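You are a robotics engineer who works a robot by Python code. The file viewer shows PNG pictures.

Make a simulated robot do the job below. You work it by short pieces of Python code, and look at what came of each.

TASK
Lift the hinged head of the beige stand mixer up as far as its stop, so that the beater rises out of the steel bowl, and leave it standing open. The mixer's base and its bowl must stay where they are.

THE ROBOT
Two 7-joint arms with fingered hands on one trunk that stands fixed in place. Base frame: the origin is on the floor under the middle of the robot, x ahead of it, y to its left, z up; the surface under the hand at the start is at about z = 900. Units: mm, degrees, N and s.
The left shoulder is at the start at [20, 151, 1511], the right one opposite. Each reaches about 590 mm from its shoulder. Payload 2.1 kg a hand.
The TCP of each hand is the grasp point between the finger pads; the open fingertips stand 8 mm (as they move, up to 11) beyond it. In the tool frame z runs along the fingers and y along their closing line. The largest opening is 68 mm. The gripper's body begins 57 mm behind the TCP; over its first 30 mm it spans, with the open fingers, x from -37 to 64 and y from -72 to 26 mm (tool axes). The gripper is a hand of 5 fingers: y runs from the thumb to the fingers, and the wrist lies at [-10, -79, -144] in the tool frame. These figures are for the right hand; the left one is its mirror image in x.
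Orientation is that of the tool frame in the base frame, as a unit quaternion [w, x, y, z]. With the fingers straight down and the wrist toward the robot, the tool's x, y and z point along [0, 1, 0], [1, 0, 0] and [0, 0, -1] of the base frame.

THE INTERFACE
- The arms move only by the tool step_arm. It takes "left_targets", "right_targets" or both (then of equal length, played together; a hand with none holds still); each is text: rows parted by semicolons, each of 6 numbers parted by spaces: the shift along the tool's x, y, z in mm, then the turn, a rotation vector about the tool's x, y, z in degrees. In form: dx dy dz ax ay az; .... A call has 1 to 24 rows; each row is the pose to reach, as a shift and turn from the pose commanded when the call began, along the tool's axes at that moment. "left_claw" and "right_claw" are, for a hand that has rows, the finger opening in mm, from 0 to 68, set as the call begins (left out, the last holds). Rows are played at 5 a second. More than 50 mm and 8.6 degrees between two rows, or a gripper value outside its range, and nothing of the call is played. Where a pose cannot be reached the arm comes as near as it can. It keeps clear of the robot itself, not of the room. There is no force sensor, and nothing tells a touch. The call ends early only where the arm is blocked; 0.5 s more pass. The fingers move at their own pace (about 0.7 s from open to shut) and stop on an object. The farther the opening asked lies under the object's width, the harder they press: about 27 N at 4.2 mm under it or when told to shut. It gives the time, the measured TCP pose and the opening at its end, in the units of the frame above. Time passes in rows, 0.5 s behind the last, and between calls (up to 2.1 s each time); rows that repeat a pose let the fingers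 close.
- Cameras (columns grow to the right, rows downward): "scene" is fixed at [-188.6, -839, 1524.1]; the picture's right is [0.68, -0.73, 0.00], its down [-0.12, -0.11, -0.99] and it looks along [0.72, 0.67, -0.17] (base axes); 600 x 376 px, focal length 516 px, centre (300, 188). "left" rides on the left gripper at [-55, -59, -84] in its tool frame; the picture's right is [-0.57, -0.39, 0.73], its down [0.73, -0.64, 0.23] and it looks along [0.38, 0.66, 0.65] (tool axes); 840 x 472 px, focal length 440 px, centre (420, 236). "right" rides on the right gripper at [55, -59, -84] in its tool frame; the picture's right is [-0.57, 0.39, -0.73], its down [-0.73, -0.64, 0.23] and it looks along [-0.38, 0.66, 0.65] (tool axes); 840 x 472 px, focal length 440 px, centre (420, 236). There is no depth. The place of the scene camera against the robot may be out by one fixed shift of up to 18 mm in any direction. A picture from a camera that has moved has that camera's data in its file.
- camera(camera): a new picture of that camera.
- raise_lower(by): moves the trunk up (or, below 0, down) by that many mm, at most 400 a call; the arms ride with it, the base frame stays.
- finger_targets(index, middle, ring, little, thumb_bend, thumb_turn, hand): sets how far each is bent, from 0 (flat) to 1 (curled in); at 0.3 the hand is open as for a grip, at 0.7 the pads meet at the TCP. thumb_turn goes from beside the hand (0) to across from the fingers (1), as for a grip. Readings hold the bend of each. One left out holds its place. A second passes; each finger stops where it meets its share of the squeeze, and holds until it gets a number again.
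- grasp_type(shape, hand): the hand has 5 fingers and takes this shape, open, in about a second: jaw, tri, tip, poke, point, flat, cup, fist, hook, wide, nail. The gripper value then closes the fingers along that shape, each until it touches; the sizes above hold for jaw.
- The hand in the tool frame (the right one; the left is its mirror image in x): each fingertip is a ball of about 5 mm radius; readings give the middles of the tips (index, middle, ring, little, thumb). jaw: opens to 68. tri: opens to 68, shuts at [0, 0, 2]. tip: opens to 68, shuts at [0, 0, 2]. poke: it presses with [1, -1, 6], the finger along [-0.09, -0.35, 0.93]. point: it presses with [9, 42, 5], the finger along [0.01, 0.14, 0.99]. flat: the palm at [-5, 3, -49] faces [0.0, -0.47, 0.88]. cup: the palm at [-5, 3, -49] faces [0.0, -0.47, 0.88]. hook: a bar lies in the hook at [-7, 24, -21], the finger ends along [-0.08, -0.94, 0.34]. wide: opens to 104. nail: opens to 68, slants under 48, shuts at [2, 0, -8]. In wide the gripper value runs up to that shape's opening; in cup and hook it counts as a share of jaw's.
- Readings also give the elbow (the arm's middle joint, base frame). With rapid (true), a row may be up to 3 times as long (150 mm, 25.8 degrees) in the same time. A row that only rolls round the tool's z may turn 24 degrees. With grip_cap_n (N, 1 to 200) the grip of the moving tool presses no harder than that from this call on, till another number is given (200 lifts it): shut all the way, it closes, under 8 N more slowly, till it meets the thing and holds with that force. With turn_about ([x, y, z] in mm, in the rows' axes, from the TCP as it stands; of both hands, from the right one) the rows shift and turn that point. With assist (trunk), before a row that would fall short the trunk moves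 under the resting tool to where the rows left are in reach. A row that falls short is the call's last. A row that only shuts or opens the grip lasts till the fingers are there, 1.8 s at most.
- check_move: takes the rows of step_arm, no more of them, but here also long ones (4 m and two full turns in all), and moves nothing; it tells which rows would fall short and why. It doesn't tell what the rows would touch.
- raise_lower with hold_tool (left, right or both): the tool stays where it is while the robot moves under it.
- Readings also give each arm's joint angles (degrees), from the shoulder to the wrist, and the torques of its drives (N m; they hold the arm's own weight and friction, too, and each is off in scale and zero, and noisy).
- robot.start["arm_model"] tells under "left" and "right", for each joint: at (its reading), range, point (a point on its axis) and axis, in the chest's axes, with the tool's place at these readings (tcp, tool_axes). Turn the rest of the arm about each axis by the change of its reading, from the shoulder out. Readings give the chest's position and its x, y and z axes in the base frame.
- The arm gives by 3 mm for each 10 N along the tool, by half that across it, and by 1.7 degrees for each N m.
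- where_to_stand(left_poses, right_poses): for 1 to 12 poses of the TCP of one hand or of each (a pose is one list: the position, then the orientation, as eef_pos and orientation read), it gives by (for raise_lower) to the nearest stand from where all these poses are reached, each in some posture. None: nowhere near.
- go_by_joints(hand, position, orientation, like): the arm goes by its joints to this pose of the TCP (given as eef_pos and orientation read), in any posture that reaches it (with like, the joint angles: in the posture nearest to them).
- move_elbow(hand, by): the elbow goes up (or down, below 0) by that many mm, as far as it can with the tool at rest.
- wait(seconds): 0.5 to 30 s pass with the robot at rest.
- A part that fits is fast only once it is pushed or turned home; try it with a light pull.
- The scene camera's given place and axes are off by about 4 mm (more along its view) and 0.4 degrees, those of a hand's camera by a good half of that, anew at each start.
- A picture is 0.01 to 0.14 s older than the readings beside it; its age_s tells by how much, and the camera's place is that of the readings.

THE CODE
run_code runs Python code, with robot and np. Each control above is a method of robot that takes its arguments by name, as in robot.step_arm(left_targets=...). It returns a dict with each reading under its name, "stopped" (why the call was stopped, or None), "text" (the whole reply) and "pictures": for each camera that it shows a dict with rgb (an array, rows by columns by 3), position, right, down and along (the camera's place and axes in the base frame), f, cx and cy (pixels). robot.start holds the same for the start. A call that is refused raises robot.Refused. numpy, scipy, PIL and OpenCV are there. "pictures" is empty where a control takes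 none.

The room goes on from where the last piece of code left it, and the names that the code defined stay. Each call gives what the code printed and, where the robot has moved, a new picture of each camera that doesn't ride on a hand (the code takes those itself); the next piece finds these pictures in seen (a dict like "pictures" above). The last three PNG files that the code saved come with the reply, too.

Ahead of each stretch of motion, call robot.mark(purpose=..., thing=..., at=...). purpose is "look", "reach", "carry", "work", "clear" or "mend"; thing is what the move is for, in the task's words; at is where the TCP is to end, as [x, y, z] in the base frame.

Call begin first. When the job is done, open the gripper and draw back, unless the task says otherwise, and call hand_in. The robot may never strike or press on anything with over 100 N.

Request:
begin()

```text
The code runs in /workdir/runs/start0.
clock: 0.0
left_eef_pos: [375.0, -46.6, 1545.6]
left_orientation: [-0.001, 0.707, 0.707, 0.0]
left_width: 67.7
left_shape: jaw
left_bend: [0.3, 0.3, 0.3, 0.3, 0.3, 0.97]
left_fingertips: [[-4.0, 38.4, 1.8], [7.0, 39.1, 2.9], [17.5, 38.8, -0.1], [28.2, 36.8, -11.7], [0.4, -39.1, 1.0]]
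left_joint angles: [121.0, 4.0, -86.3, 70.2, -96.9, 91.0, -114.0]
left_joint torques: [5.63, 0.89, 1.82, -0.77, -0.17, -0.08, 0.03]
left_elbow: [209.6, 141.1, 1627.7]
right_eef_pos: [234.6, -279.0, 1557.1]
right_orientation: [-0.002, 0.707, 0.707, -0.001]
right_width: 67.5
right_shape: jaw
right_bend: [0.3, 0.3, 0.3, 0.3, 0.3, 0.97]
right_fingertips: [[4.3, 38.4, 2.5], [-6.8, 38.7, 3.0], [-17.9, 39.3, -0.5], [-27.6, 37.1, -11.8], [-0.6, -39.3, 1.0]]
right_joint angles: [36.3, 116.2, 2.8, 115.6, 114.6, -80.5, 24.4]
right_joint torques: [0.91, 3.5, 1.7, -1.05, -0.07, 0.18, 0.03]
right_elbow: [-14.6, -345.1, 1605.0]
trunk travel left (down, up): [-750.0, 154.0]
chest position: [5.0, -2.4, 1511.2]
chest axes: [[1.0, 0.0, -0.0049], [0.0, 1.0, 0.0021], [0.0049, -0.0021, 1.0]]
at 0 s; pictures: scene
```

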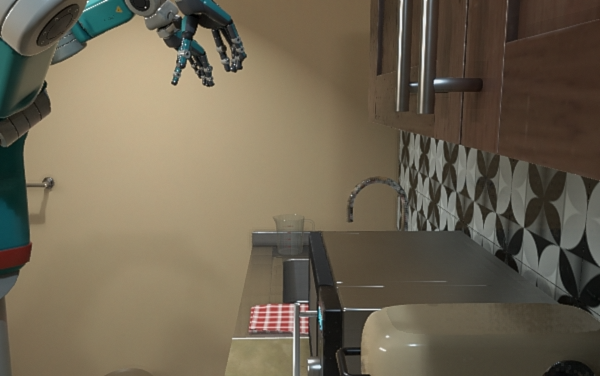

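```python
import json, os
from PIL import Image
print(robot.start.keys())
print(robot.start['text'])
print(json.dumps(robot.start['arm_model'],default=str))
def save(p,name,scale=1):
    im=Image.fromarray(np.asarray(p['rgb']).astype(np.uint8))
    if scale!=1: im=im.resize((int(im.width*scale),int(im.height*scale)),Image.LANCZOS)
    im.save(name)
P={}
for c in ['scene','left','right']:
    r=robot.camera(camera=c)
    p=r['pictures'][c]
    P[c+'0']=p
    print(c,{k:v for k,v in p.items() if k!='rgb'})
    save(p,c+'0.png',2 if c=='scene' else 1)
```

```text
dict_keys(['stopped', 'text', 'clock', 'left_eef_pos', 'left_orientation', 'left_width', 'left_shape', 'left_bend', 'left_fingertips', 'left_joint angles', 'left_joint torques', 'left_elbow', 'right_eef_pos', 'right_orientation', 'right_width', 'right_shape', 'right_bend', 'right_fingertips', 'right_joint angles', 'right_joint torques', 'right_elbow', 'trunk travel left (down, up)', 'chest position', 'chest axes', 'pictures', 'arm_model'])
clock: 0.0
left_eef_pos: [375.0, -46.6, 1545.6]
left_orientation: [-0.001, 0.707, 0.707, 0.0]
left_width: 67.7
left_shape: jaw
left_bend: [0.3, 0.3, 0.3, 0.3, 0.3, 0.97]
left_fingertips: [[-4.0, 38.4, 1.8], [7.0, 39.1, 2.9], [17.5, 38.8, -0.1], [28.2, 36.8, -11.7], [0.4, -39.1, 1.0]]
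left_joint angles: [121.0, 4.0, -86.3, 70.2, -96.9, 91.0, -114.0]
left_joint torques: [5.63, 0.89, 1.82, -0.77, -0.17, -0.08, 0.03]
left_elbow: [209.6, 141.1, 1627.7]
right_eef_pos: [234.6, -279.0, 1557.1]
right_orientation: [-0.002, 0.707, 0.707, -0.001]
right_width: 67.5
right_shape: jaw
right_bend: [0.3, 0.3, 0.3, 0.3, 0.3, 0.97]
right_fingertips: [[4.3, 38.4, 2.5], [-6.8, 38.7, 3.0], [-17.9, 39.3, -0.5], [-27.6, 37.1, -11.8], [-0.6, -39.3, 1.0]]
right_joint angles: [36.3, 116.2, 2.8, 115.6, 114.6, -80.5, 24.4]
right_joint torques: [0.91, 3.5, 1.7, -1.05, -0.07, 0.18, 0.03]
right_elbow: [-14.6, -345.1, 1605.0]
trunk travel left (down, up): [-750.0, 154.0]
chest position: [5.0, -2.4, 1511.2]
chest axes: [[1.0, 0.0, -0.0049], [0.0, 1.0, 0.0021], [0.0049, -0.0021, 1.0]]
{"left": {"at": [121.05, 3.95, -86.27, 70.22, -96.9, 90.97, -113.96], "range": [[-66.0, 170.0], [-23.0, 147.0], [-147.0, 147.0], [2.0, 144.0], [-164.0, 164.0], [-115.0, 115.0], [-172.0, 172.0]], "point": [[15.8, 94.8, 0.1], [15.8, 154.0, -0.1], [71.7, 158.5, 33.8], [202.7, 144.0, 115.2], [243.0, 95.3, 143.6], [285.9, -29.8, 179.7], [319.3, -30.0, 136.0]], "axis": [[0.0, -1.0, 0.0021], [-0.5182, 0.0018, 0.8553], [-0.8532, -0.07, -0.5168], [0.5209, -0.0667, -0.851], [-0.3123, 0.9129, -0.2627], [0.7261, 0.4077, 0.5537], [-0.6072, 0.0024, 0.7945]], "slides": [false, false, false, false, false, false, false], "tcp": [366.1, -40.2, 36.4], "tool_axes": [[0.0, 1.0, -0.0029], [1.0, 0.0, 0.0068], [0.0068, -0.0029, -1.0]]}, "right": {"at": [36.3, 116.24, 2.83, 115.65, 114.56, -80.48, 24.41], "range": [[-66.0, 170.0], [-23.0, 147.0], [-147.0, 147.0], [2.0, 144.0], [-164.0, 164.0], [-115.0, 115.0], [-172.0, 172.0]], "point": [[15.8, -88.6, 0.4], [15.8, -147.7, 0.6], [-1.5, -206.5, 24.0], [-21.9, -342.9, 94.6], [33.1,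 -336.8, 136.2], [144.7, -280.7, 192.8], [178.1, -280.9, 149.1]], "axis": [[0.0, -1.0, 0.0021], [-0.8042, -0.0012, -0.5943], [-0.2627, -0.8962, 0.3574], [-0.5722, 0.443, 0.6902], [0.8141, 0.4088, 0.4125], [0.3283, -0.9098, 0.2538], [0.6071, -0.0026, -0.7946]], "slides": [false, false, false, false, false, false, false], "tcp": [224.9, -271.3, 49.5], "tool_axes": [[0.0001, 1.0, -0.0032], [1.0, -0.0001, 0.0067], [0.0067, -0.0032, -1.0]]}}
scene {'position': array([-188.6, -839. , 1524.1]), 'right': array([ 0.684 , -0.7295,  0.    ]), 'down': array([-0.1205, -0.113 , -0.9863]), 'along': array([ 0.7195,  0.6746, -0.1652]), 'f': 516.5, 'cx': 300.0, 'cy': 188.0, 'age_s': 0.104}
left {'position': array([ 318.1, -101. , 1627.6]), 'right': array([-0.3883, -0.5658, -0.7274]), 'down': array([-0.6405,  0.7332, -0.2283]), 'along': array([ 0.6626,  0.3773, -0.6471]), 'f': 439.5, 'cx': 420.0, 'cy': 236.0, 'age_s': 0.033}
right {'position': array([ 174.8, -223.7, 1642.5]), 'right': array([ 0.3873, -0.5661,  0.7277]), 'down': array([-0.6402, -0.7331, -0.2296]), 'along': array([ 0.6635, -0.3769, -0.6463]), 'f': 439.5, 'cx': 420.0, 'cy': 236.0, 'age_s': 0.035}
at 0 s; pictures: scene0.png, left0.png, right0.png
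```

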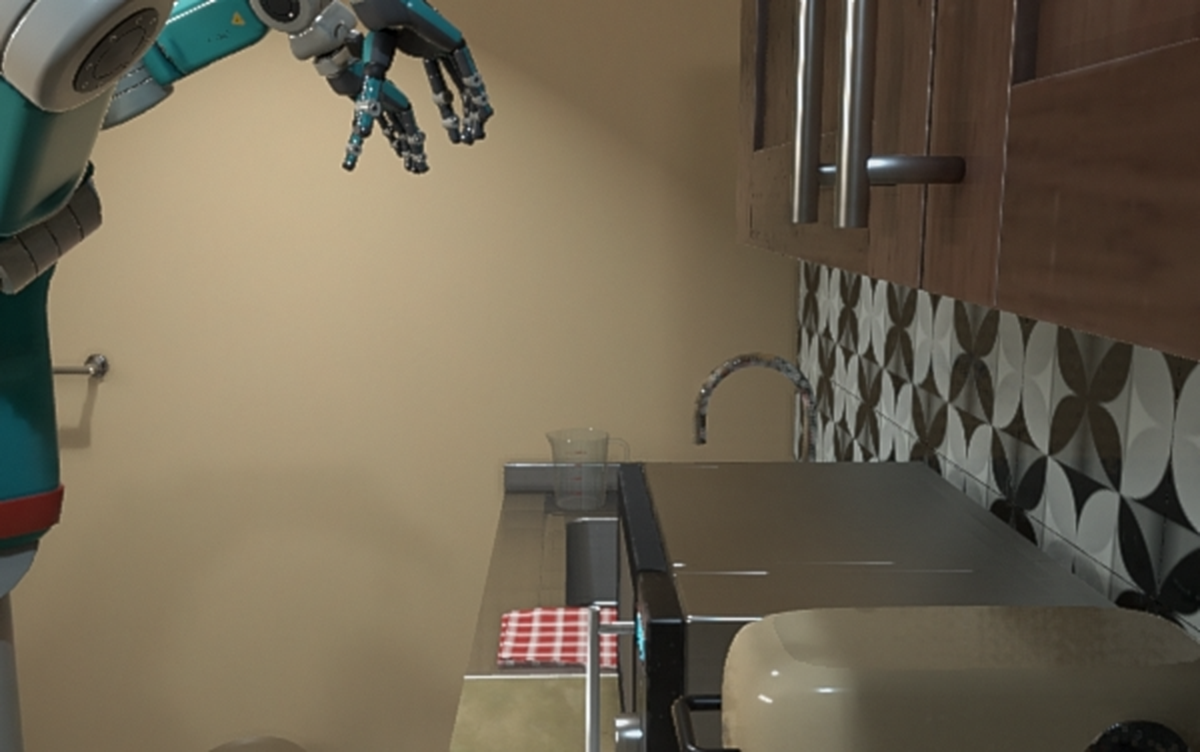

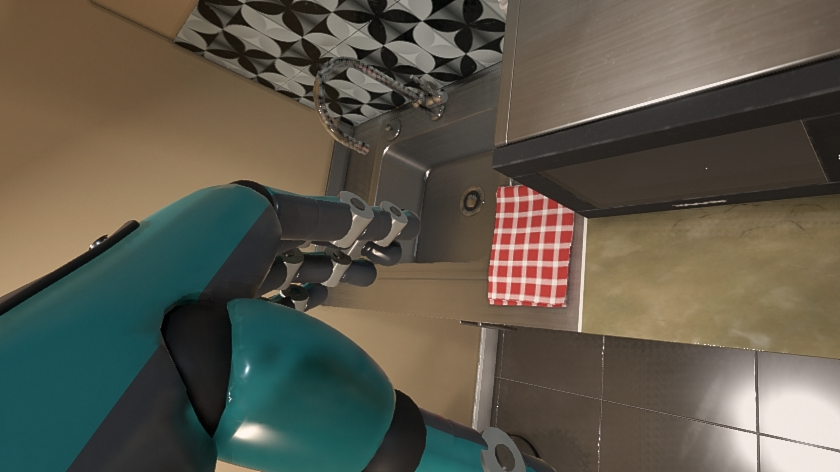

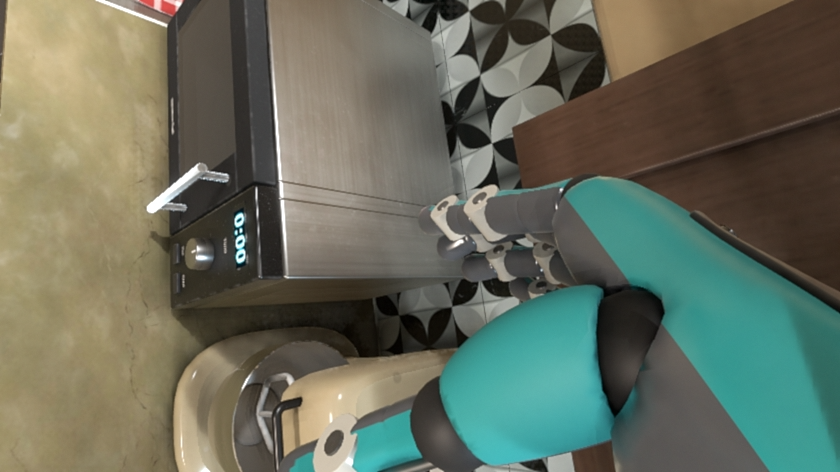

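```python
def crop(p,box,name,scale=4):
    im=Image.fromarray(np.asarray(p['rgb']).astype(np.uint8)).crop(box)
    im=im.resize((int(im.width*scale),int(im.height*scale)),Image.BICUBIC)
    im.save(name)
crop(P['scene0'],(300,276,600,376),'a.png',5)
crop(P['right0'],(160,300,460,472),'b.png',5)
def ray(p,u,v):
    d=np.array(p['along'])+np.array(p['right'])*(u-p['cx'])/p['f']+np.array(p['down'])*(v-p['cy'])/p['f']
    return np.array(p['position'],float),d/np.linalg.norm(d)
def atz(p,u,v,z):
    o,d=ray(p,u,v); return o+d*(z-o[2])/d[2]
def proj(p,X):
    q=np.array(X,float)-np.array(p['position'])
    z=q@np.array(p['along'])
    return np.array([p['cx']+p['f']*(q@np.array(p['right']))/z,p['cy']+p['f']*(q@np.array(p['down']))/z])
def tri(obs):
    A=np.zeros((3,3));b=np.zeros(3)
    for p,u,v in obs:
        o,d=ray(p,u,v);M=np.eye(3)-np.outer(d,d);A+=M;b+=M@o
    X=np.linalg.solve(A,b)
    return X,[np.round(proj(p,X)-[u,v],1) for p,u,v in obs]
```

```text
at 0 s; pictures: a.png, b.png
```

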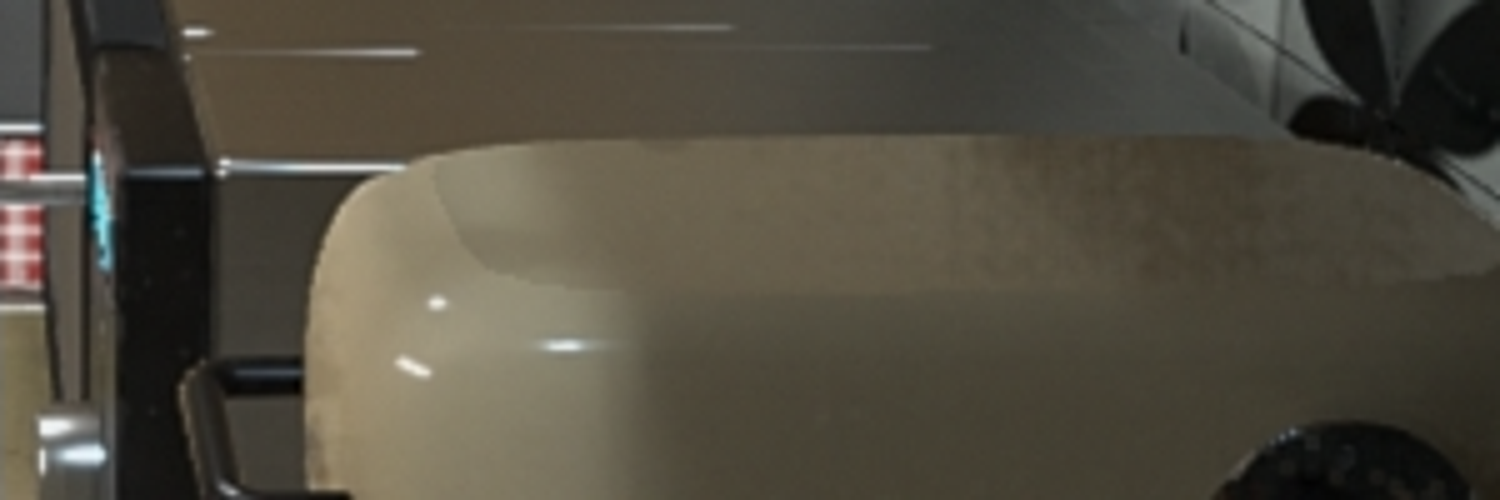

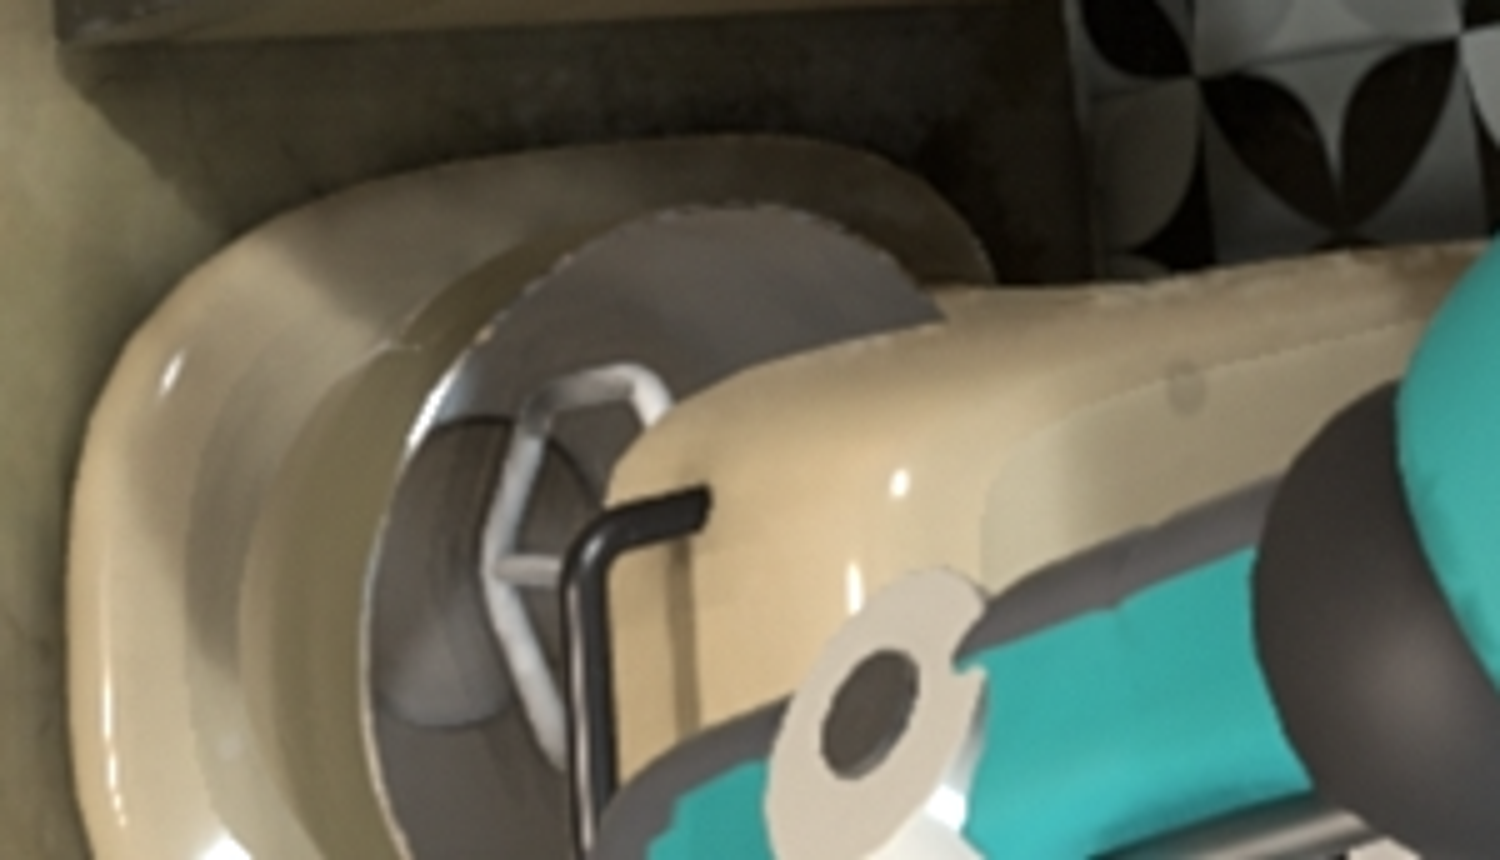

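```python
S=P['scene0'];R=P['right0'];L=P['left0']
np.set_printoptions(precision=1,suppress=True)
print('handle corner',tri([(S,341,351.6),(R,278.4,409)]))
print('mw corner',tri([(S,343,309.6),(R,284,277)]))
print('mw knob',tri([(S,309,365),(R,194,254)]))
print('mw far top corner',tri([(S,321,231),(L,497,146)]))
print('towel',tri([(S,249,333),(L,566,307)]))
print('sink edge corner',tri([(S,232.5,338.5),(L,580,332)]))
print('cab corner',tri([(S,369,120),(R,513,128)]))
for n,(u,v) in dict(mwbr=(172,309),basefront=(174,420),wall=(374,300)).items(): print(n,atz(R,u,v,900))
for (u,v) in [(585,332),(839,359)]: print(atz(L,u,v,900))
```

```text
handle corner (array([ 307.1, -445.3, 1200.3]), [array([-1.4,  0.8]), array([ 2.1, -0.7])])
mw corner (array([ 417.9, -359.8, 1199.3]), [array([-1.6,  1.1]), array([ 2.7, -0.6])])
mw knob (array([ 416.9, -288.7, 1079.9]), [array([-1.6,  0.8]), array([ 2.6, -0.5])])
mw far top corner (array([ 743.8,  -29.4, 1207.2]), [array([-1.8,  1.2]), array([-1.4, -3.9])])
towel (array([647.1, 131.5, 924.4]), [array([-1. ,  0.3]), array([-0.3, -1.5])])
sink edge corner (array([599.4, 140.6, 923.1]), [array([-0.9,  0.2]), array([-0.3, -1.4])])
cab corner (array([ 503.3, -340.3, 1489.6]), [array([-1.7,  3. ]), array([ 6.8, -1.3])])
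mwbr [ 404.4 -345.2  900. ]
basefront [ 290.2 -460.7  900. ]
wall [ 695.1 -640.6  900. ]
[600.8 142.8 900. ]
[376.7 -78.7 900. ]
at 0 s; pictures: none, as the robot has not moved
```

```python
from scipy.spatial.transform import Rotation as Rot
from PIL import ImageDraw
def q2R(q): return Rot.from_quat([q[1],q[2],q[3],q[0]]).as_matrix()
def R2q(M):
    q=Rot.from_matrix(M).as_quat(); return [float(q[3]),float(q[0]),float(q[1]),float(q[2])]
def tips(r,h):
    M=q2R(r[h+'_orientation']);return np.array(r[h+'_eef_pos'])+np.array(r[h+'_fingertips'])@M.T
def overlay(p,box,name,pts,scale=8,cols=None):
    im=Image.fromarray(np.asarray(p['rgb']).astype(np.uint8)).crop(box)
    im=im.resize((int(im.width*scale),int(im.height*scale)),Image.BICUBIC)
    d=ImageDraw.Draw(im)
    for i,X in enumerate(pts):
        u,v=proj(p,X); x=(u-box[0])*scale;y=(v-box[1])*scale
        d.ellipse([x-3,y-3,x+3,y+3],fill=(cols[i] if cols else 'red'))
    im.save(name)
st=robot.start
pts=list(tips(st,'left'))+list(tips(st,'right'))
for X in pts: print(X,proj(S,X))
overlay(S,(150,0,270,100),'a.png',pts,10)
overlay(R,(380,150,620,320),'b.png',tips(st,'right'),5)
overlay(L,(240,160,480,330),'c.png',tips(st,'left'),5)
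```

```text
[ 413.4  -50.6 1543.7] [212.3  90.8]
[ 414.1  -39.6 1542.7] [209.   91.5]
[ 413.8  -29.1 1545.7] [205.4  89.9]
[ 411.8  -18.4 1557.3] [201.   83.8]
[ 335.9  -46.2 1544.7] [175.2  89.6]
[ 273.  -274.7 1554.4] [230.  79.]
[ 273.3 -285.8 1553.9] [235.4  79.2]
[ 273.9 -296.9 1557.4] [241.   76.3]
[ 271.7 -306.6 1568.7] [244.4  67.3]
[ 195.3 -279.6 1556.3] [184.1  75.5]
at 0 s; pictures: a.png, b.png, c.png
```

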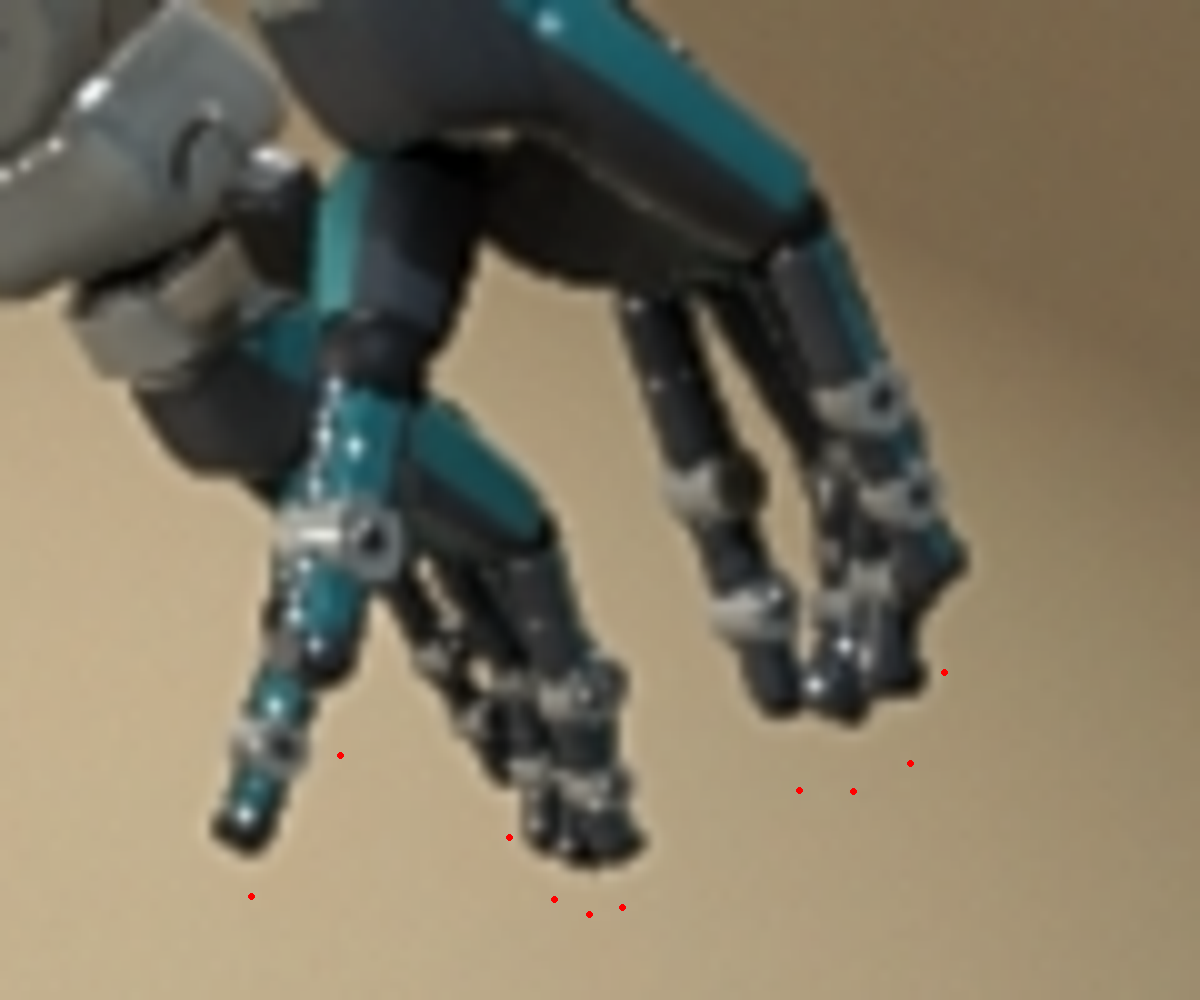

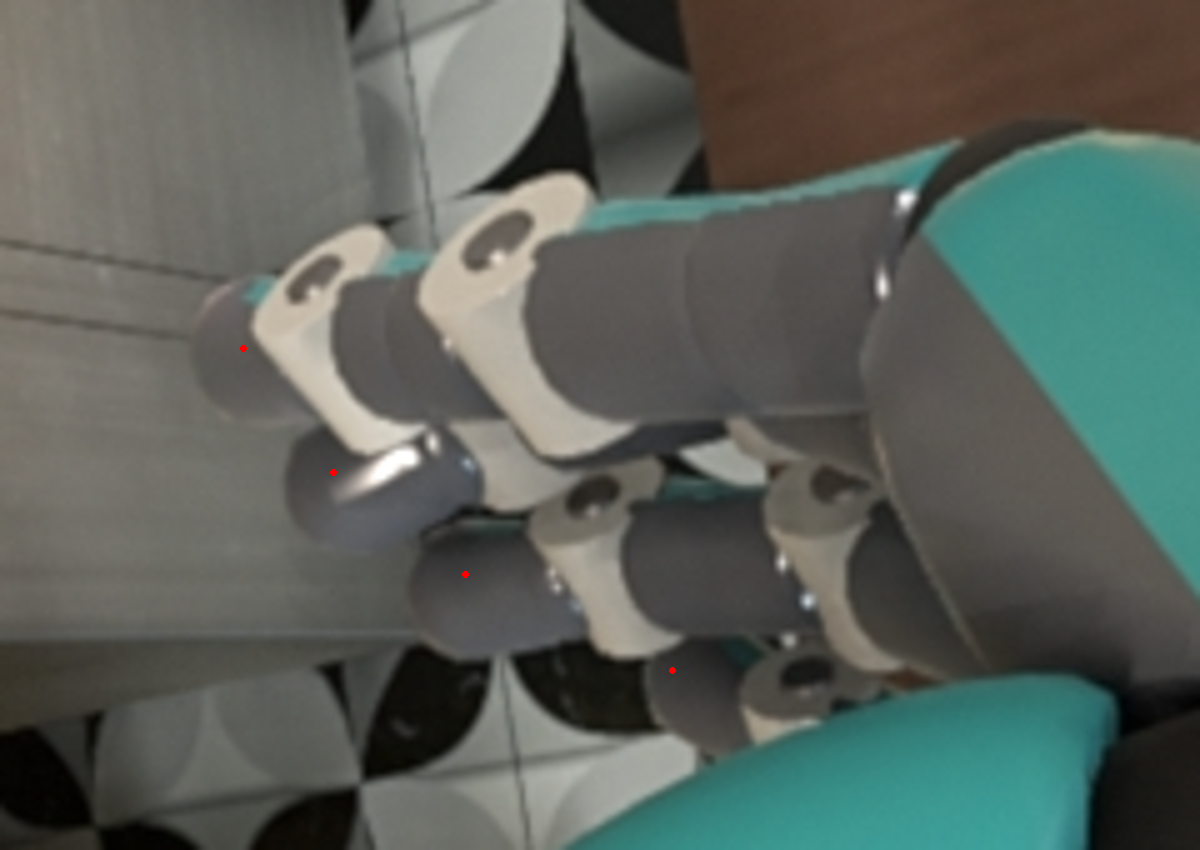

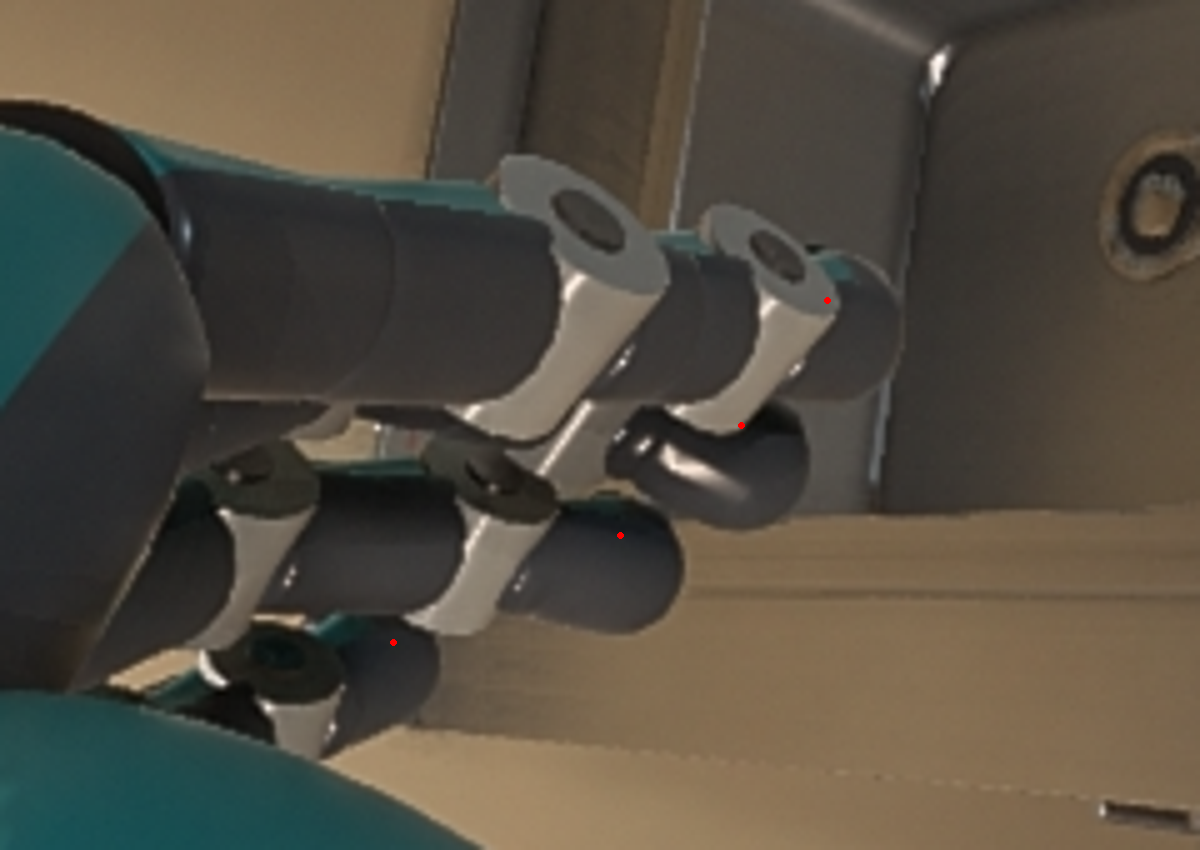

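```python
from scipy.optimize import least_squares
A_=np.array([1,1,0])/2**.5;B_=np.array([1,-1,0])/2**.5;Z_=np.array([0,0,1.])
def abz(X): X=np.array(X);return np.array([X@A_,X@B_,X[2]])
def xyz(a,b,z): return a*A_+b*B_+z*Z_
def adj(p,x):
    q=dict(p);M=Rot.from_rotvec(np.radians(x[3:6])).as_matrix()
    q['position']=np.array(p['position'])+x[:3]
    for k in ['right','down','along']: q[k]=M@np.array(p[k])
    return q
known=[(pts[4],174.4,82.6),(pts[9],182.2,65.2),(pts[6],234.0,69.5),(pts[5],228,69),(pts[7],239.6,66.8),(pts[1],208.8,84.5)]
pairs=[((341,351.6),'R',(278.4,409)),((343,309.6),'R',(284,277)),((309,365),'R',(194,254)),((321,231),'L',(497,146)),((249,333),'L',(566,307)),((232.5,338.5),'L',(580,332))]
def res(x):
    s=adj(S,x[:6]);c={'R':adj(R,x[6:12]),'L':adj(L,x[12:18])}
    r=[]
    for X,u,v in known: r+=list((proj(s,X)-[u,v])/0.7)
    for a,k,b in pairs:
        X,e=tri([(s,*a),(c[k],*b)]); r+=list(proj(s,X)-a)+list(proj(c[k],X)-b)
    r+=list(x[:3]/10)+list(x[3:6]/0.3)+list(x[6:9]/1.5)+list(x[9:12]/0.2)+list(x[12:15]/1.5)+list(x[15:18]/0.2)
    return np.array(r)
sol=least_squares(res,np.zeros(18));print(np.round(sol.x,2).tolist(),sol.cost)
XS=sol.x[:6]
S1=adj(S,XS);R1=adj(R,sol.x[6:12]);L1=adj(L,sol.x[12:])
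print('cam',abz(S1['position']))
for a,k,b in pairs:
    X,e=tri([(S1,*a),({'R':R1,'L':L1}[k],*b)]);print(X,abz(X),e)
X,e=tri([(S1,369,120),(R1,513,128)]);print('cab',abz(X),e)
def ata(p,u,v,a):
    o,d=ray(p,u,v); return abz(o+d*(a-o@A_)/(d@A_))
def atb(p,u,v,b):
    o,d=ray(p,u,v); return abz(o+d*(b-o@B_)/(d@B_))
print('near handle corner',abz(atz(S1,346,375.5,1195)))
for a in [-190,-200,-210]: print('disc top',ata(S1,570,360.5,a))
for a in [-120,-140]: print('nose',ata(S1,361,350,a),'top',ata(S1,480,303,a))
for b in [590,600,610]: print('cab edge',atb(S1,600,180,b),atb(S1,498,153,b),atb(S1,462,143,b))
```

```text
[3.63, -2.71, -11.8, 0.04, 0.16, 0.23, -0.05, 0.06, -0.12, 0.01, -0.01, -0.03, 0.19, -0.17, 0.25, -0.01, -0.05, -0.02] 2.626665189865444
cam [-726.   464.4 1512.3]
[ 308.1 -448.5 1189.7] [ -99.3  535.  1189.7] [array([ 0.2, -0.1]), array([-0.3,  0.1])]
[ 421.1 -361.2 1187.5] [  42.4  553.2 1187.5] [array([ 0.1, -0. ]), array([-0.1, -0. ])]
[ 420.3 -288.7 1066.6] [  93.   501.3 1066.6] [array([-0.3,  0.1]), array([ 0.5, -0.1])]
[ 752.6  -25.3 1193.8] [ 514.3  550.  1193.8] [array([-0.2,  0.1]), array([-0.2, -0.4])]
[654.  138.6 906.6] [560.5 364.5 906.6] [array([ 0.1, -0. ]), array([-0. ,  0.1])]
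[605.5 147.8 905.2] [532.6 323.6 905.2] [array([ 0.1, -0. ]), array([-0.,  0.])]
cab [ 118.6  600.6 1481.1] [array([ 0.1, -0.1]), array([-0.2, -0. ])]
near handle corner [-168.3  533.2 1195. ]
disc top [-190.   785.  1221.1]
disc top [-200.   779.1 1226.5]
disc top [-210.   773.1 1231.9]
nose [-120.   557.7 1201.9] top [-120.   705.9 1262.4]
nose [-140.   554.6 1212.2] top [-140.   697.9 1270.6]
cab edge [-525.2  590.  1480.7] [-424.6  590.  1481.5] [-361.3  590.  1482.3]
cab edge [-509.2  600.  1478.2] [-400.6  600.  1479. ] [-332.3  600.  1479.9]
cab edge [-493.2  610.  1475.7] [-376.6  610.  1476.6] [-303.3  610.  1477.5]
at 0 s; pictures: none, as the robot has not moved
```

```python
def toolR(phi,yaw=0,roll=0):
    # z toward the wall pitched down by phi, y up (fingers over the bar, thumb under it)
    p=np.radians(phi)
    z=B_*np.cos(p)-Z_*np.sin(p);y=Z_*np.cos(p)+B_*np.sin(p);x=np.cross(y,z)
    M=np.stack([x,y,z],1)
    return Rot.from_rotvec([0,0,np.radians(yaw)]).as_matrix()@M@Rot.from_rotvec([0,0,np.radians(roll)]).as_matrix()
def arc(th,H=(810,1140),P0=(535,1190),a=-131):
    d=np.array(P0,float)-H;t=np.radians(th)
    return xyz(a,H[0]+d[0]*np.cos(t)+d[1]*np.sin(t),H[1]-d[0]*np.sin(t)+d[1]*np.cos(t))
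def pose(X,M): return [float(v) for v in X]+R2q(M)
for thm in [30,40,50,55,60]:
    ps=[pose(xyz(-131,470,1200),toolR(10))]+[pose(arc(t),toolR(10+t*0.5)) for t in np.linspace(0,thm,5)]
    r=robot.where_to_stand(right_poses=ps)
    print(thm,abz(arc(thm)),r['text'])
```

```text
30 [-131.   596.8 1320.8] by: -200.0
40 [-131.   631.5 1355.1] by: -200.0
50 [-131.   671.5 1382.8] by: -200.0
55 [-131.   693.2 1393.9] by: None
60 [-131.   715.8 1403.2] by: None
at 0 s; pictures: scene
```

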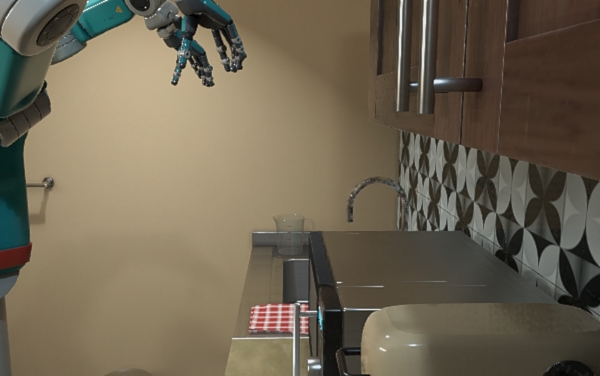

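```python
AM=robot.start['arm_model']['right']
q0=np.array(AM['at']);rng=np.array(AM['range']);PT=np.array(AM['point']);AX=np.array(AM['axis']);AX=AX/np.linalg.norm(AX,axis=1)[:,None]
T0=np.array(AM['tcp']);M0=np.array(AM['tool_axes']).T
def fk(q,chest,CA=np.eye(3)):
    M=np.eye(3);t=np.zeros(3);J=[]
    for i in range(7):
        J.append(M@PT[i]+t)
        Ri=Rot.from_rotvec(AX[i]*np.radians(q[i]-q0[i])).as_matrix()
        t=M@(PT[i]-Ri@PT[i])+t;M=M@Ri
    f=lambda v: CA@v+chest
    return f(M@T0+t),CA@M@M0,[f(j) for j in J]
ch=np.array(st['chest position']);CA=np.array(st['chest axes']).T
X,M,J=fk(q0,ch,CA);print(X,np.round(M,3).tolist(),J[3])
def ik(X,M,qs,chest,CA=np.eye(3),w=0.02,qref=None):
    qref=qs if qref is None else qref
    def r(q):
        x,m,_=fk(q,chest,CA)
        return np.r_[x-X,np.degrees(Rot.from_matrix(m@M.T).as_rotvec())*3,w*(q-qref)]
    s=least_squares(r,np.clip(qs,rng[:,0]+1.01,rng[:,1]-1.01),bounds=(rng[:,0]+1,rng[:,1]-1))
    e=r(s.x);return s.x,np.linalg.norm(e[:3]),np.linalg.norm(e[3:6])/3
from scipy.spatial.transform import Slerp
ch2=ch-[0,0,200]
Xs=np.array(st['right_eef_pos'])-[0,0,200];Ms=q2R(st['right_orientation'])
print(abz(Xs))
Xe=xyz(-131,470,1200);Me=toolR(10)
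sl=Slerp([0,1],Rot.from_matrix([Ms,Me]))
q=q0.copy()
for s in np.linspace(0,1,11):
    q,e,er=ik(Xs+(Xe-Xs)*s,sl(s).as_matrix(),q,ch2,CA);x,m,J=fk(q,ch2,CA)
    print(round(s,1),q,round(e,1),round(er,1),'elb',abz(J[3]),'wr',abz(J[5]))
for t in np.linspace(0,60,13):
    q,e,er=ik(arc(t),toolR(10+t*.5),q,ch2,CA);x,m,J=fk(q,ch2,CA)
    print(t,q,round(e,1),round(er,1),'elb',abz(J[3]),'wr',abz(J[5]))
```

```text
[ 230.1 -273.8 1559. ] [[0.0, 1.0, 0.002], [1.0, -0.0, -0.001], [-0.001, 0.002, -1.0]] [ -16.4 -345.5 1605.2]
[ -31.4  363.2 1357.1]
0.0 [ 35.  115.8   2.7 114.1 114.  -80.2  23.1] 0.0 0.0 elb [-254.3  235.4 1404.7] wr [ -94.1  314.7 1501.2]
0.1 [ 50.9 118.4 -15.6 123.3 105.9 -70.5  26.2] 0.0 0.0 elb [-272.3  216.2 1392.3] wr [-107.7  302.8 1474.1]
0.2 [ 60.8 124.2 -30.9 131.7  95.7 -58.6  31. ] 0.0 0.0 elb [-285.9  192.2 1385.3] wr [-119.3  292.5 1443.9]
0.3 [ 67.8 128.7 -44.4 139.1  79.3 -49.   40.2] 0.0 0.0 elb [-295.3  173.9 1374.6] wr [-128.6  284.2 1411. ]
0.4 [ 76.3 129.9 -59.3 143.   59.6 -44.4  49.4] 3.4 1.0 elb [-302.4  166.8 1353.3] wr [-138.   283.3 1378.9]
0.5 [ 84.2 130.9 -75.6 143.   38.1 -38.7  58.3] 10.7 2.8 elb [-306.7  161.8 1330.4] wr [-149.8  289.9 1345. ]
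0.6 [ 96.  132.4 -95.9 143.    8.2 -36.9  71.8] 12.5 2.7 elb [-307.9  156.6 1295.6] wr [-155.6  290.9 1301.5]
0.7 [ 110.4  135.5 -116.6  143.   -18.7  -40.9   80.7] 5.0 1.0 elb [-301.2  150.4 1252. ] wr [-149.5  285.4 1259.5]
0.8 [ 124.5  141.7 -131.7  138.6  -38.8  -39.7   85.5] 0.0 0.0 elb [-284.1  140.6 1207. ] wr [-145.1  287.9 1222.9]
0.9 [ 133.4  146.  -141.3  129.6  -63.7  -38.8  101.4] 0.0 0.0 elb [-266.1  137.5 1178.7] wr [-143.6  299.4 1184.4]
1.0 [ 137.5  146.  -146.   119.6  -82.7  -42.9  119.4] 6.0 1.8 elb [-258.1  143.6 1169.6] wr [-149.1  314.4 1154.5]
0.0 [ 159.4  146.  -146.    98.4  -97.   -27.5  129.8] 7.3 2.3 elb [-215.5  186.2 1141.8] wr [-152.   379.2 1145.2]
5.0 [ 161.4  144.4 -145.8  102.4  -79.9  -27.4  112.3] 0.0 0.0 elb [-213.9  194.7 1144.2] wr [-140.9  382.9 1167.5]
10.0 [ 157.7  136.  -145.2  105.5  -60.5  -32.1  100.2] 0.0 0.0 elb [-232.1  209.5 1167.3] wr [-140.9  388.5 1197.6]
15.0 [ 154.4  127.9 -143.   106.5  -45.9  -36.2   93.5] 0.0 0.0 elb [-244.4  225.  1192.5] wr [-140.9  396.4 1227.1]
20.0 [ 151.9  120.4 -139.9  105.4  -33.9  -38.6   88.7] 0.0 0.0 elb [-250.6  239.9 1217.2] wr [-140.9  406.5 1255.7]
25.0 [ 150.2  113.4 -136.8  102.3  -23.3  -39.5   84.7] 0.0 0.0 elb [-251.7  253.9 1240.6] wr [-140.9  418.7 1283.3]
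30.0 [ 149.4  106.6 -134.6   97.2  -13.6  -39.1   81.1] 0.0 0.0 elb [-248.5  267.1 1263.4] wr [-140.9  433.  1309.7]
35.0 [ 149.1   99.5 -133.7   90.    -4.7  -37.5   78.1] 0.0 0.0 elb [-241.7  279.5 1287. ] wr [-140.9  449.3 1334.8]
40.0 [ 148.5   91.5 -134.4   80.7    3.9  -34.4   76.2] 0.0 0.0 elb [-230.8  291.  1312.7] wr [-140.9  467.3 1358.3]
45.0 [ 146.    82.2 -136.    68.5   13.6  -29.1   74.9] 0.0 0.0 elb [-213.4  301.6 1339.9] wr [-140.9  487.  1380.2]
50.0 [ 140.4   71.  -139.6   51.3   29.1  -20.5   71.1] 0.0 0.0 elb [-183.9  312.8 1365.8] wr [-140.9  508.3 1400.3]
55.0 [ 115.8   56.5 -106.1   14.9   82.6  -15.     5.2] 3.2 0.4 elb [-118.7  332.1 1366. ] wr [-139.9  527.6 1416.7]
60.0 [ 116.8   55.  -112.8   13.8   84.   -14.3    9.7] 26.4 3.4 elb [-114.   332.3 1367.3] wr [-134.8  527.6 1419. ]
at 0 s; pictures: none, as the robot has not moved
```

```python
for dz in [150,200]:
    ch2=ch-[0,0,dz]
    print('dz',dz)
    Xe=xyz(-125,445,1225);Me=toolR(30)
    qe,e,er=ik(Xe,Me,np.array([0,45,20,110,98,43,-61.]),ch2,CA);print(qe,e,er)
    for s in np.linspace(0,1,6):
        x,m,J=fk(q0+(qe-q0)*s,ch2,CA);print('  ',round(s,1),abz(x),'elb',abz(J[3]),'wr',abz(J[5]))
    q=qe.copy()
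    for t in np.linspace(0,55,12):
        q,e,er=ik(arc(t),toolR(12+t*.5),q,ch2,CA);x,m,J=fk(q,ch2,CA)
        print(t,q,round(e,1),round(er,1),'elb',abz(J[3]),'wr',abz(J[5]))
```

```text
dz 150
[-51.4  35.1  34.6 133.6 129.9  48.6 -86.2] 0.01276337713796542 0.006626775429999368
   0.0 [ -30.9  356.3 1409. ] elb [-255.9  232.7 1455.2] wr [ -93.9  307.  1552.7]
   0.2 [  62.2  347.9 1371.8] elb [-235.7  279.8 1409.2] wr [ -58.   343.7 1484. ]
   0.4 [ 111.4  344.9 1360.3] elb [-228.   292.4 1345. ] wr [ -45.9  358.2 1406.6]
   0.6 [ 103.1  383.9 1348.8] elb [-235.7  267.2 1283.2] wr [ -57.3  351.5 1331.5]
   0.8 [  23.1  441.1 1299.8] elb [-254.5  209.7 1243.6] wr [ -89.   324.7 1268.8]
   1.0 [-125.  445. 1225.] elb [-273.8  132.9 1239.1] wr [-134.9  280.8 1228.3]
0.0 [-23.5  48.8   9.2  86.4  91.6  55.9 -41.8] 0.0 0.0 elb [-233.1  215.3 1222.2] wr [-140.9  377.8 1142.5]
5.0 [-27.6  51.2  15.7  93.4 100.6  51.4 -49.7] 0.0 0.0 elb [-242.8  216.3 1233.5] wr [-140.9  381.3 1173.1]
10.0 [-30.6  54.2  21.5  98.2 111.   48.  -57.6] 0.0 0.0 elb [-249.6  220.9 1246. ] wr [-140.9  387.2 1203.3]
15.0 [-33.1  58.2  26.9 100.8 122.3  45.9 -64.9] 0.0 0.0 elb [-254.4  229.1 1260.9] wr [-140.9  395.3 1232.8]
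20.0 [-35.3  63.   31.9 101.3 133.6  44.4 -71.2] 0.0 0.0 elb [-256.6  239.5 1277.8] wr [-140.9  405.7 1261.5]
25.0 [-37.   68.1  36.6  99.7 144.4  42.7 -76.8] 0.0 0.0 elb [-256.   250.8 1295.2] wr [-140.9  418.2 1289.1]
30.0 [-38.   73.5  40.3  96.  154.6  40.7 -81.9] 0.0 0.0 elb [-252.2  262.8 1312.9] wr [-140.9  432.7 1315.5]
35.0 [-53.4  81.7  53.8  90.2 163.   39.1 -80.6] 0.1 0.1 elb [-246.5  275.7 1342.6] wr [-141.   449.2 1340.4]
40.0 [-65.   87.3  64.2  81.3 163.   34.3 -76. ] 3.6 3.1 elb [-235.   287.4 1356.7] wr [-143.7  468.8 1352.2]
45.0 [-34.3 137.4 -35.8  70.5 163.   35.2   7.3] 1.5 1.5 elb [-131.5  305.5 1474. ] wr [-146.4  488.3 1386.8]
50.0 [-40.6 136.9 -32.2  56.7 163.   23.3  10.4] 0.0 0.0 elb [-123.2  314.3 1461.2] wr [-140.9  509.  1406.1]
55.0 [-52.5 128.   -5.4  30.5 148.8   3.4   7.3] 0.1 0.0 elb [-129.   329.  1421.8] wr [-140.8  531.8 1424.3]
dz 200
[-55.5  39.5  47.2 142.  147.5  53.3 -96.3] 0.018039050873263834 0.009406992019000878
   0.0 [ -30.9  356.3 1359. ] elb [-255.9  232.7 1405.2] wr [ -93.9  307.  1502.7]
   0.2 [  66.5  332.1 1329.6] elb [-235.7  278.5 1363.1] wr [ -56.   334.6 1439.4]
   0.4 [ 113.4  319.8 1334.8] elb [-229.2  292.1 1303. ] wr [ -45.1  344.1 1371.5]
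   0.6 [ 101.   362.6 1340.2] elb [-239.2  269.7 1245.3] wr [ -58.5  337.8 1308.2]
   0.8 [  19.3  430.9 1299.4] elb [-261.2  216.4 1209.4] wr [ -91.   316.3 1257.6]
   1.0 [-125.  445. 1225.] elb [-284.4  144.6 1208.6] wr [-134.9  280.8 1228.3]
0.0 [-32.8  53.9  19.8  99.1 104.2  54.1 -52.4] 0.0 0.0 elb [-252.4  216.7 1196.2] wr [-140.9  377.8 1142.5]
5.0 [-36.5  56.2  27.1 103.9 114.3  50.5 -60.1] 0.0 0.0 elb [-258.6  219.5 1208.1] wr [-140.9  381.3 1173.1]
10.0 [-39.4  59.3  34.1 106.7 125.4  48.  -67.7] 0.0 0.0 elb [-262.6  225.5 1221.4] wr [-140.9  387.2 1203.3]
15.0 [-42.   63.   40.7 107.5 136.9  46.1 -74.8] 0.0 0.0 elb [-264.3  233.9 1235.8] wr [-140.9  395.3 1232.8]
20.0 [-43.9  67.2  47.  106.1 148.2  44.4 -81.7] 0.0 0.0 elb [-263.3  243.9 1250.6] wr [-140.9  405.7 1261.5]
25.0 [-45.1  71.7  52.3 102.7 159.   42.6 -88.4] 0.0 0.0 elb [-259.6  255.  1265.6] wr [-140.9  418.2 1289.1]
30.0 [-65.   78.8  69.4  97.  163.   41.5 -83.2] 2.1 1.7 elb [-255.8  266.1 1295.2] wr [-141.6  433.6 1308.6]
35.0 [-65.   83.2  70.6  89.  163.   37.1 -81.9] 6.1 5.2 elb [-245.7  277.3 1302.8] wr [-143.5  452.  1320.1]
40.0 [-65.   88.5  71.5  79.  163.   31.4 -80.2] 9.8 8.2 elb [-232.2  289.8 1311.7] wr [-146.   472.6 1332.4]
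45.0 [-31.8 144.6 -41.7  67.5 163.   27.2  14.7] 0.1 0.1 elb [-116.5  294.5 1444.1] wr [-141.2  487.6 1386.1]
50.0 [-36.  138.4 -32.3  49.7 155.   12.5  16.5] 0.0 0.0 elb [-124.5  307.2 1423.4] wr [-140.9  509.  1406.1]
55.0 [-56.1 129.5   5.8  14.1 162.6 -10.9 -13.5] 5.0 0.7 elb [-116.7  331.6 1368.9] wr [-139.5  526.6 1421.1]
at 0 s; pictures: none, as the robot has not moved
```

```python
ch2=ch-[0,0,170]
mid=rng.mean(1)
for flip in [0,1]:
    qref=np.array([30,45,-30,90,60,50,-20.]) if not flip else np.array([30,45,-30,90,-100,-50,120.])
    Xe=xyz(-125,445,1225);Me=toolR(30)
    qe,e,er=ik(Xe,Me,qref,ch2,CA);print('pre',qe,e,er)
    for s in np.linspace(0,1,6):
        x,m,J=fk(q0+(qe-q0)*s,ch2,CA);print('  ',round(s,1),abz(x),'elb',abz(J[3]),'wr',abz(J[5]))
    q=qe.copy()
    for t in np.linspace(0,55,12):
        q,e,er=ik(arc(t),toolR(12+t*.5),q,ch2,CA,qref=qref);x,m,J=fk(q,ch2,CA)
        print(t,q,round(e,1),round(er,1),'elb',abz(J[3]),'wr',abz(J[5]))
```

```text
pre [-57.5  40.9  39.4 137.3 135.4  54.2 -85.4] 0.03146884744173845 0.016021726665207788
   0.0 [ -30.9  356.3 1389. ] elb [-255.9  232.7 1435.2] wr [ -93.9  307.  1532.7]
   0.2 [  64.8  342.8 1352.7] elb [-235.4  278.7 1393.4] wr [ -55.5  340.3 1464.9]
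   0.4 [ 114.   336.2 1344.5] elb [-228.9  292.3 1333.5] wr [ -43.2  352.4 1389.9]
   0.6 [ 104.9  375.8 1337.2] elb [-239.4  269.9 1276.2] wr [ -55.7  345.1 1319. ]
   0.8 [  23.8  436.4 1292.5] elb [-262.2  216.7 1241.3] wr [ -88.6  320.2 1262.1]
   1.0 [-125.  445. 1225.] elb [-286.   145.7 1241.9] wr [-134.9  280.8 1228.3]
0.0 [-21.   37.5  23.6  91.9  82.8  39.9 -46.1] 0.0 0.0 elb [-218.5  193.4 1177.2] wr [-140.9  377.9 1142.4]
5.0 [-23.5  41.2  26.7  98.   97.7  37.2 -58.2] 0.0 0.0 elb [-228.9  198.9 1188.6] wr [-140.9  381.3 1173.1]
10.0 [-28.1  49.2  28.4 102.  114.2  40.3 -67.1] 0.0 0.0 elb [-244.6  212.8 1213.1] wr [-140.9  387.2 1203.3]
15.0 [-30.9  55.4  32.2 103.8 127.7  41.2 -74.4] 0.0 0.0 elb [-252.1  225.3 1233.5] wr [-140.9  395.3 1232.8]
20.0 [-31.9  60.5  36.2 103.6 140.   40.7 -81.7] 0.0 0.0 elb [-254.2  237.4 1250.4] wr [-140.9  405.7 1261.4]
25.0 [-30.6  65.2  38.9 101.3 151.7  39.6 -89.5] 0.0 0.0 elb [-252.2  250.  1265. ] wr [-140.9  418.2 1289. ]
30.0 [-26.4  69.9  39.   96.9 162.8  38.3 -97.6] 0.0 0.0 elb [-246.8  263.3 1278.9] wr [-140.9  432.8 1315.5]
35.0 [-65.   82.6  66.4  90.  163.   38.6 -79.7] 2.4 2.0 elb [-246.9  276.  1330. ] wr [-142.2  450.  1332.6]
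40.0 [-65.   87.5  67.2  80.7 163.   33.1 -77.8] 6.1 5.1 elb [-234.5  287.8 1338.3] wr [-144.9  470.  1344.2]
45.0 [-39.  146.  -45.7  69.8 163.   34.1  23.3] 0.8 0.8 elb [-102.4  303.9 1462.7] wr [-143.7  488.  1387.2]
50.0 [-36.8 135.8 -29.2  54.6 163.   18.5   4.9] 0.0 0.0 elb [-130.2  310.2 1446.4] wr [-141.   509.  1406.1]
55.0 [-55.8 124.4  21.4  22.8 113.5  -6.1  19.2] 0.4 0.1 elb [-129.2  330.7 1395.2] wr [-140.8  531.5 1424.1]
pre [-51.9  35.5  39.3 137.3 -42.6 -49.1  87.8] 0.026880708713882054 0.01251626942915131
   0.0 [ -30.9  356.3 1389. ] elb [-255.9  232.7 1435.2] wr [ -93.9  307.  1532.7]
   0.2 [   7.5  417.7 1336.4] elb [-235.8  279.5 1389.8] wr [ -57.5  340.  1466. ]
   0.4 [  27.9  456.4 1288.8] elb [-228.3  292.3 1326.3] wr [ -45.9  352.4 1392.6]
   0.6 [  10.6  477.  1250.7] elb [-236.5  267.5 1265.2] wr [ -57.9  345.7 1322.4]
   0.8 [ -47.8  475.7 1226.6] elb [-255.8  210.6 1226.1] wr [ -89.8  321.2 1264.5]
   1.0 [-125.  445. 1225.] elb [-275.7  134.6 1222.2] wr [-134.9  280.9 1228.2]
0.0 [-25.1  45.8  17.1  91.9 -88.3 -49.3 133.3] 0.0 0.0 elb [-234.6  206.4 1198.1] wr [-140.9  377.9 1142.3]
5.0 [-24.3  42.3  26.   98.  -81.4 -38.5 122.1] 0.0 0.0 elb [-231.5  200.5 1191.7] wr [-140.9  381.4 1173. ]
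10.0 [-24.4  44.9  30.2 102.  -67.  -35.3 109.4] 0.0 0.0 elb [-235.5  207.4 1199.6] wr [-140.9  387.2 1203.2]
15.0 [-25.8  50.6  33.  103.8 -52.  -36.4  99.7] 0.0 0.0 elb [-243.   220.4 1217.1] wr [-140.9  395.3 1232.7]
20.0 [-26.   56.3  35.7 103.6 -38.6 -37.2  91.4] 0.0 0.0 elb [-246.5  234.3 1234.4] wr [-140.9  405.7 1261.3]
25.0 [-24.2  61.5  37.3 101.2 -26.5 -37.3  83.4] 0.0 0.0 elb [-245.7  248.5 1250.5] wr [-140.9  418.2 1289. ]
30.0 [-19.8  66.7  36.7  96.9 -15.4 -37.1  75.6] 0.0 0.0 elb [-241.4  263.2 1266.4] wr [-140.9  432.8 1315.4]
35.0 [-12.3  72.5  31.9  90.4  -5.6 -36.4  69.5] 0.0 0.0 elb [-234.8  277.8 1285.1] wr [-140.8  449.3 1340.4]
40.0 [ -1.   81.   18.5  81.7   2.4 -34.6  69.5] 0.1 0.0 elb [-228.2  291.  1314.7] wr [-140.8  467.6 1364. ]
45.0 [-14.8 113.5  -6.9  70.4  -0.7 -27.8 122.5] 0.0 0.0 elb [-201.4  295.9 1416.3] wr [-141.   487.5 1385.9]
50.0 [-30.9 125.4 -11.1  54.6  -1.2 -16.6 145.3] 0.0 0.0 elb [-159.4  308.6 1433.6] wr [-141.  509. 1406.]
55.0 [-55.2 127.2   5.8  22.1 -23.3   4.2 171. ] 0.2 0.0 elb [-125.1  330.9 1397. ] wr [-141.   531.6 1424.1]
at 0 s; pictures: none, as the robot has not moved
```

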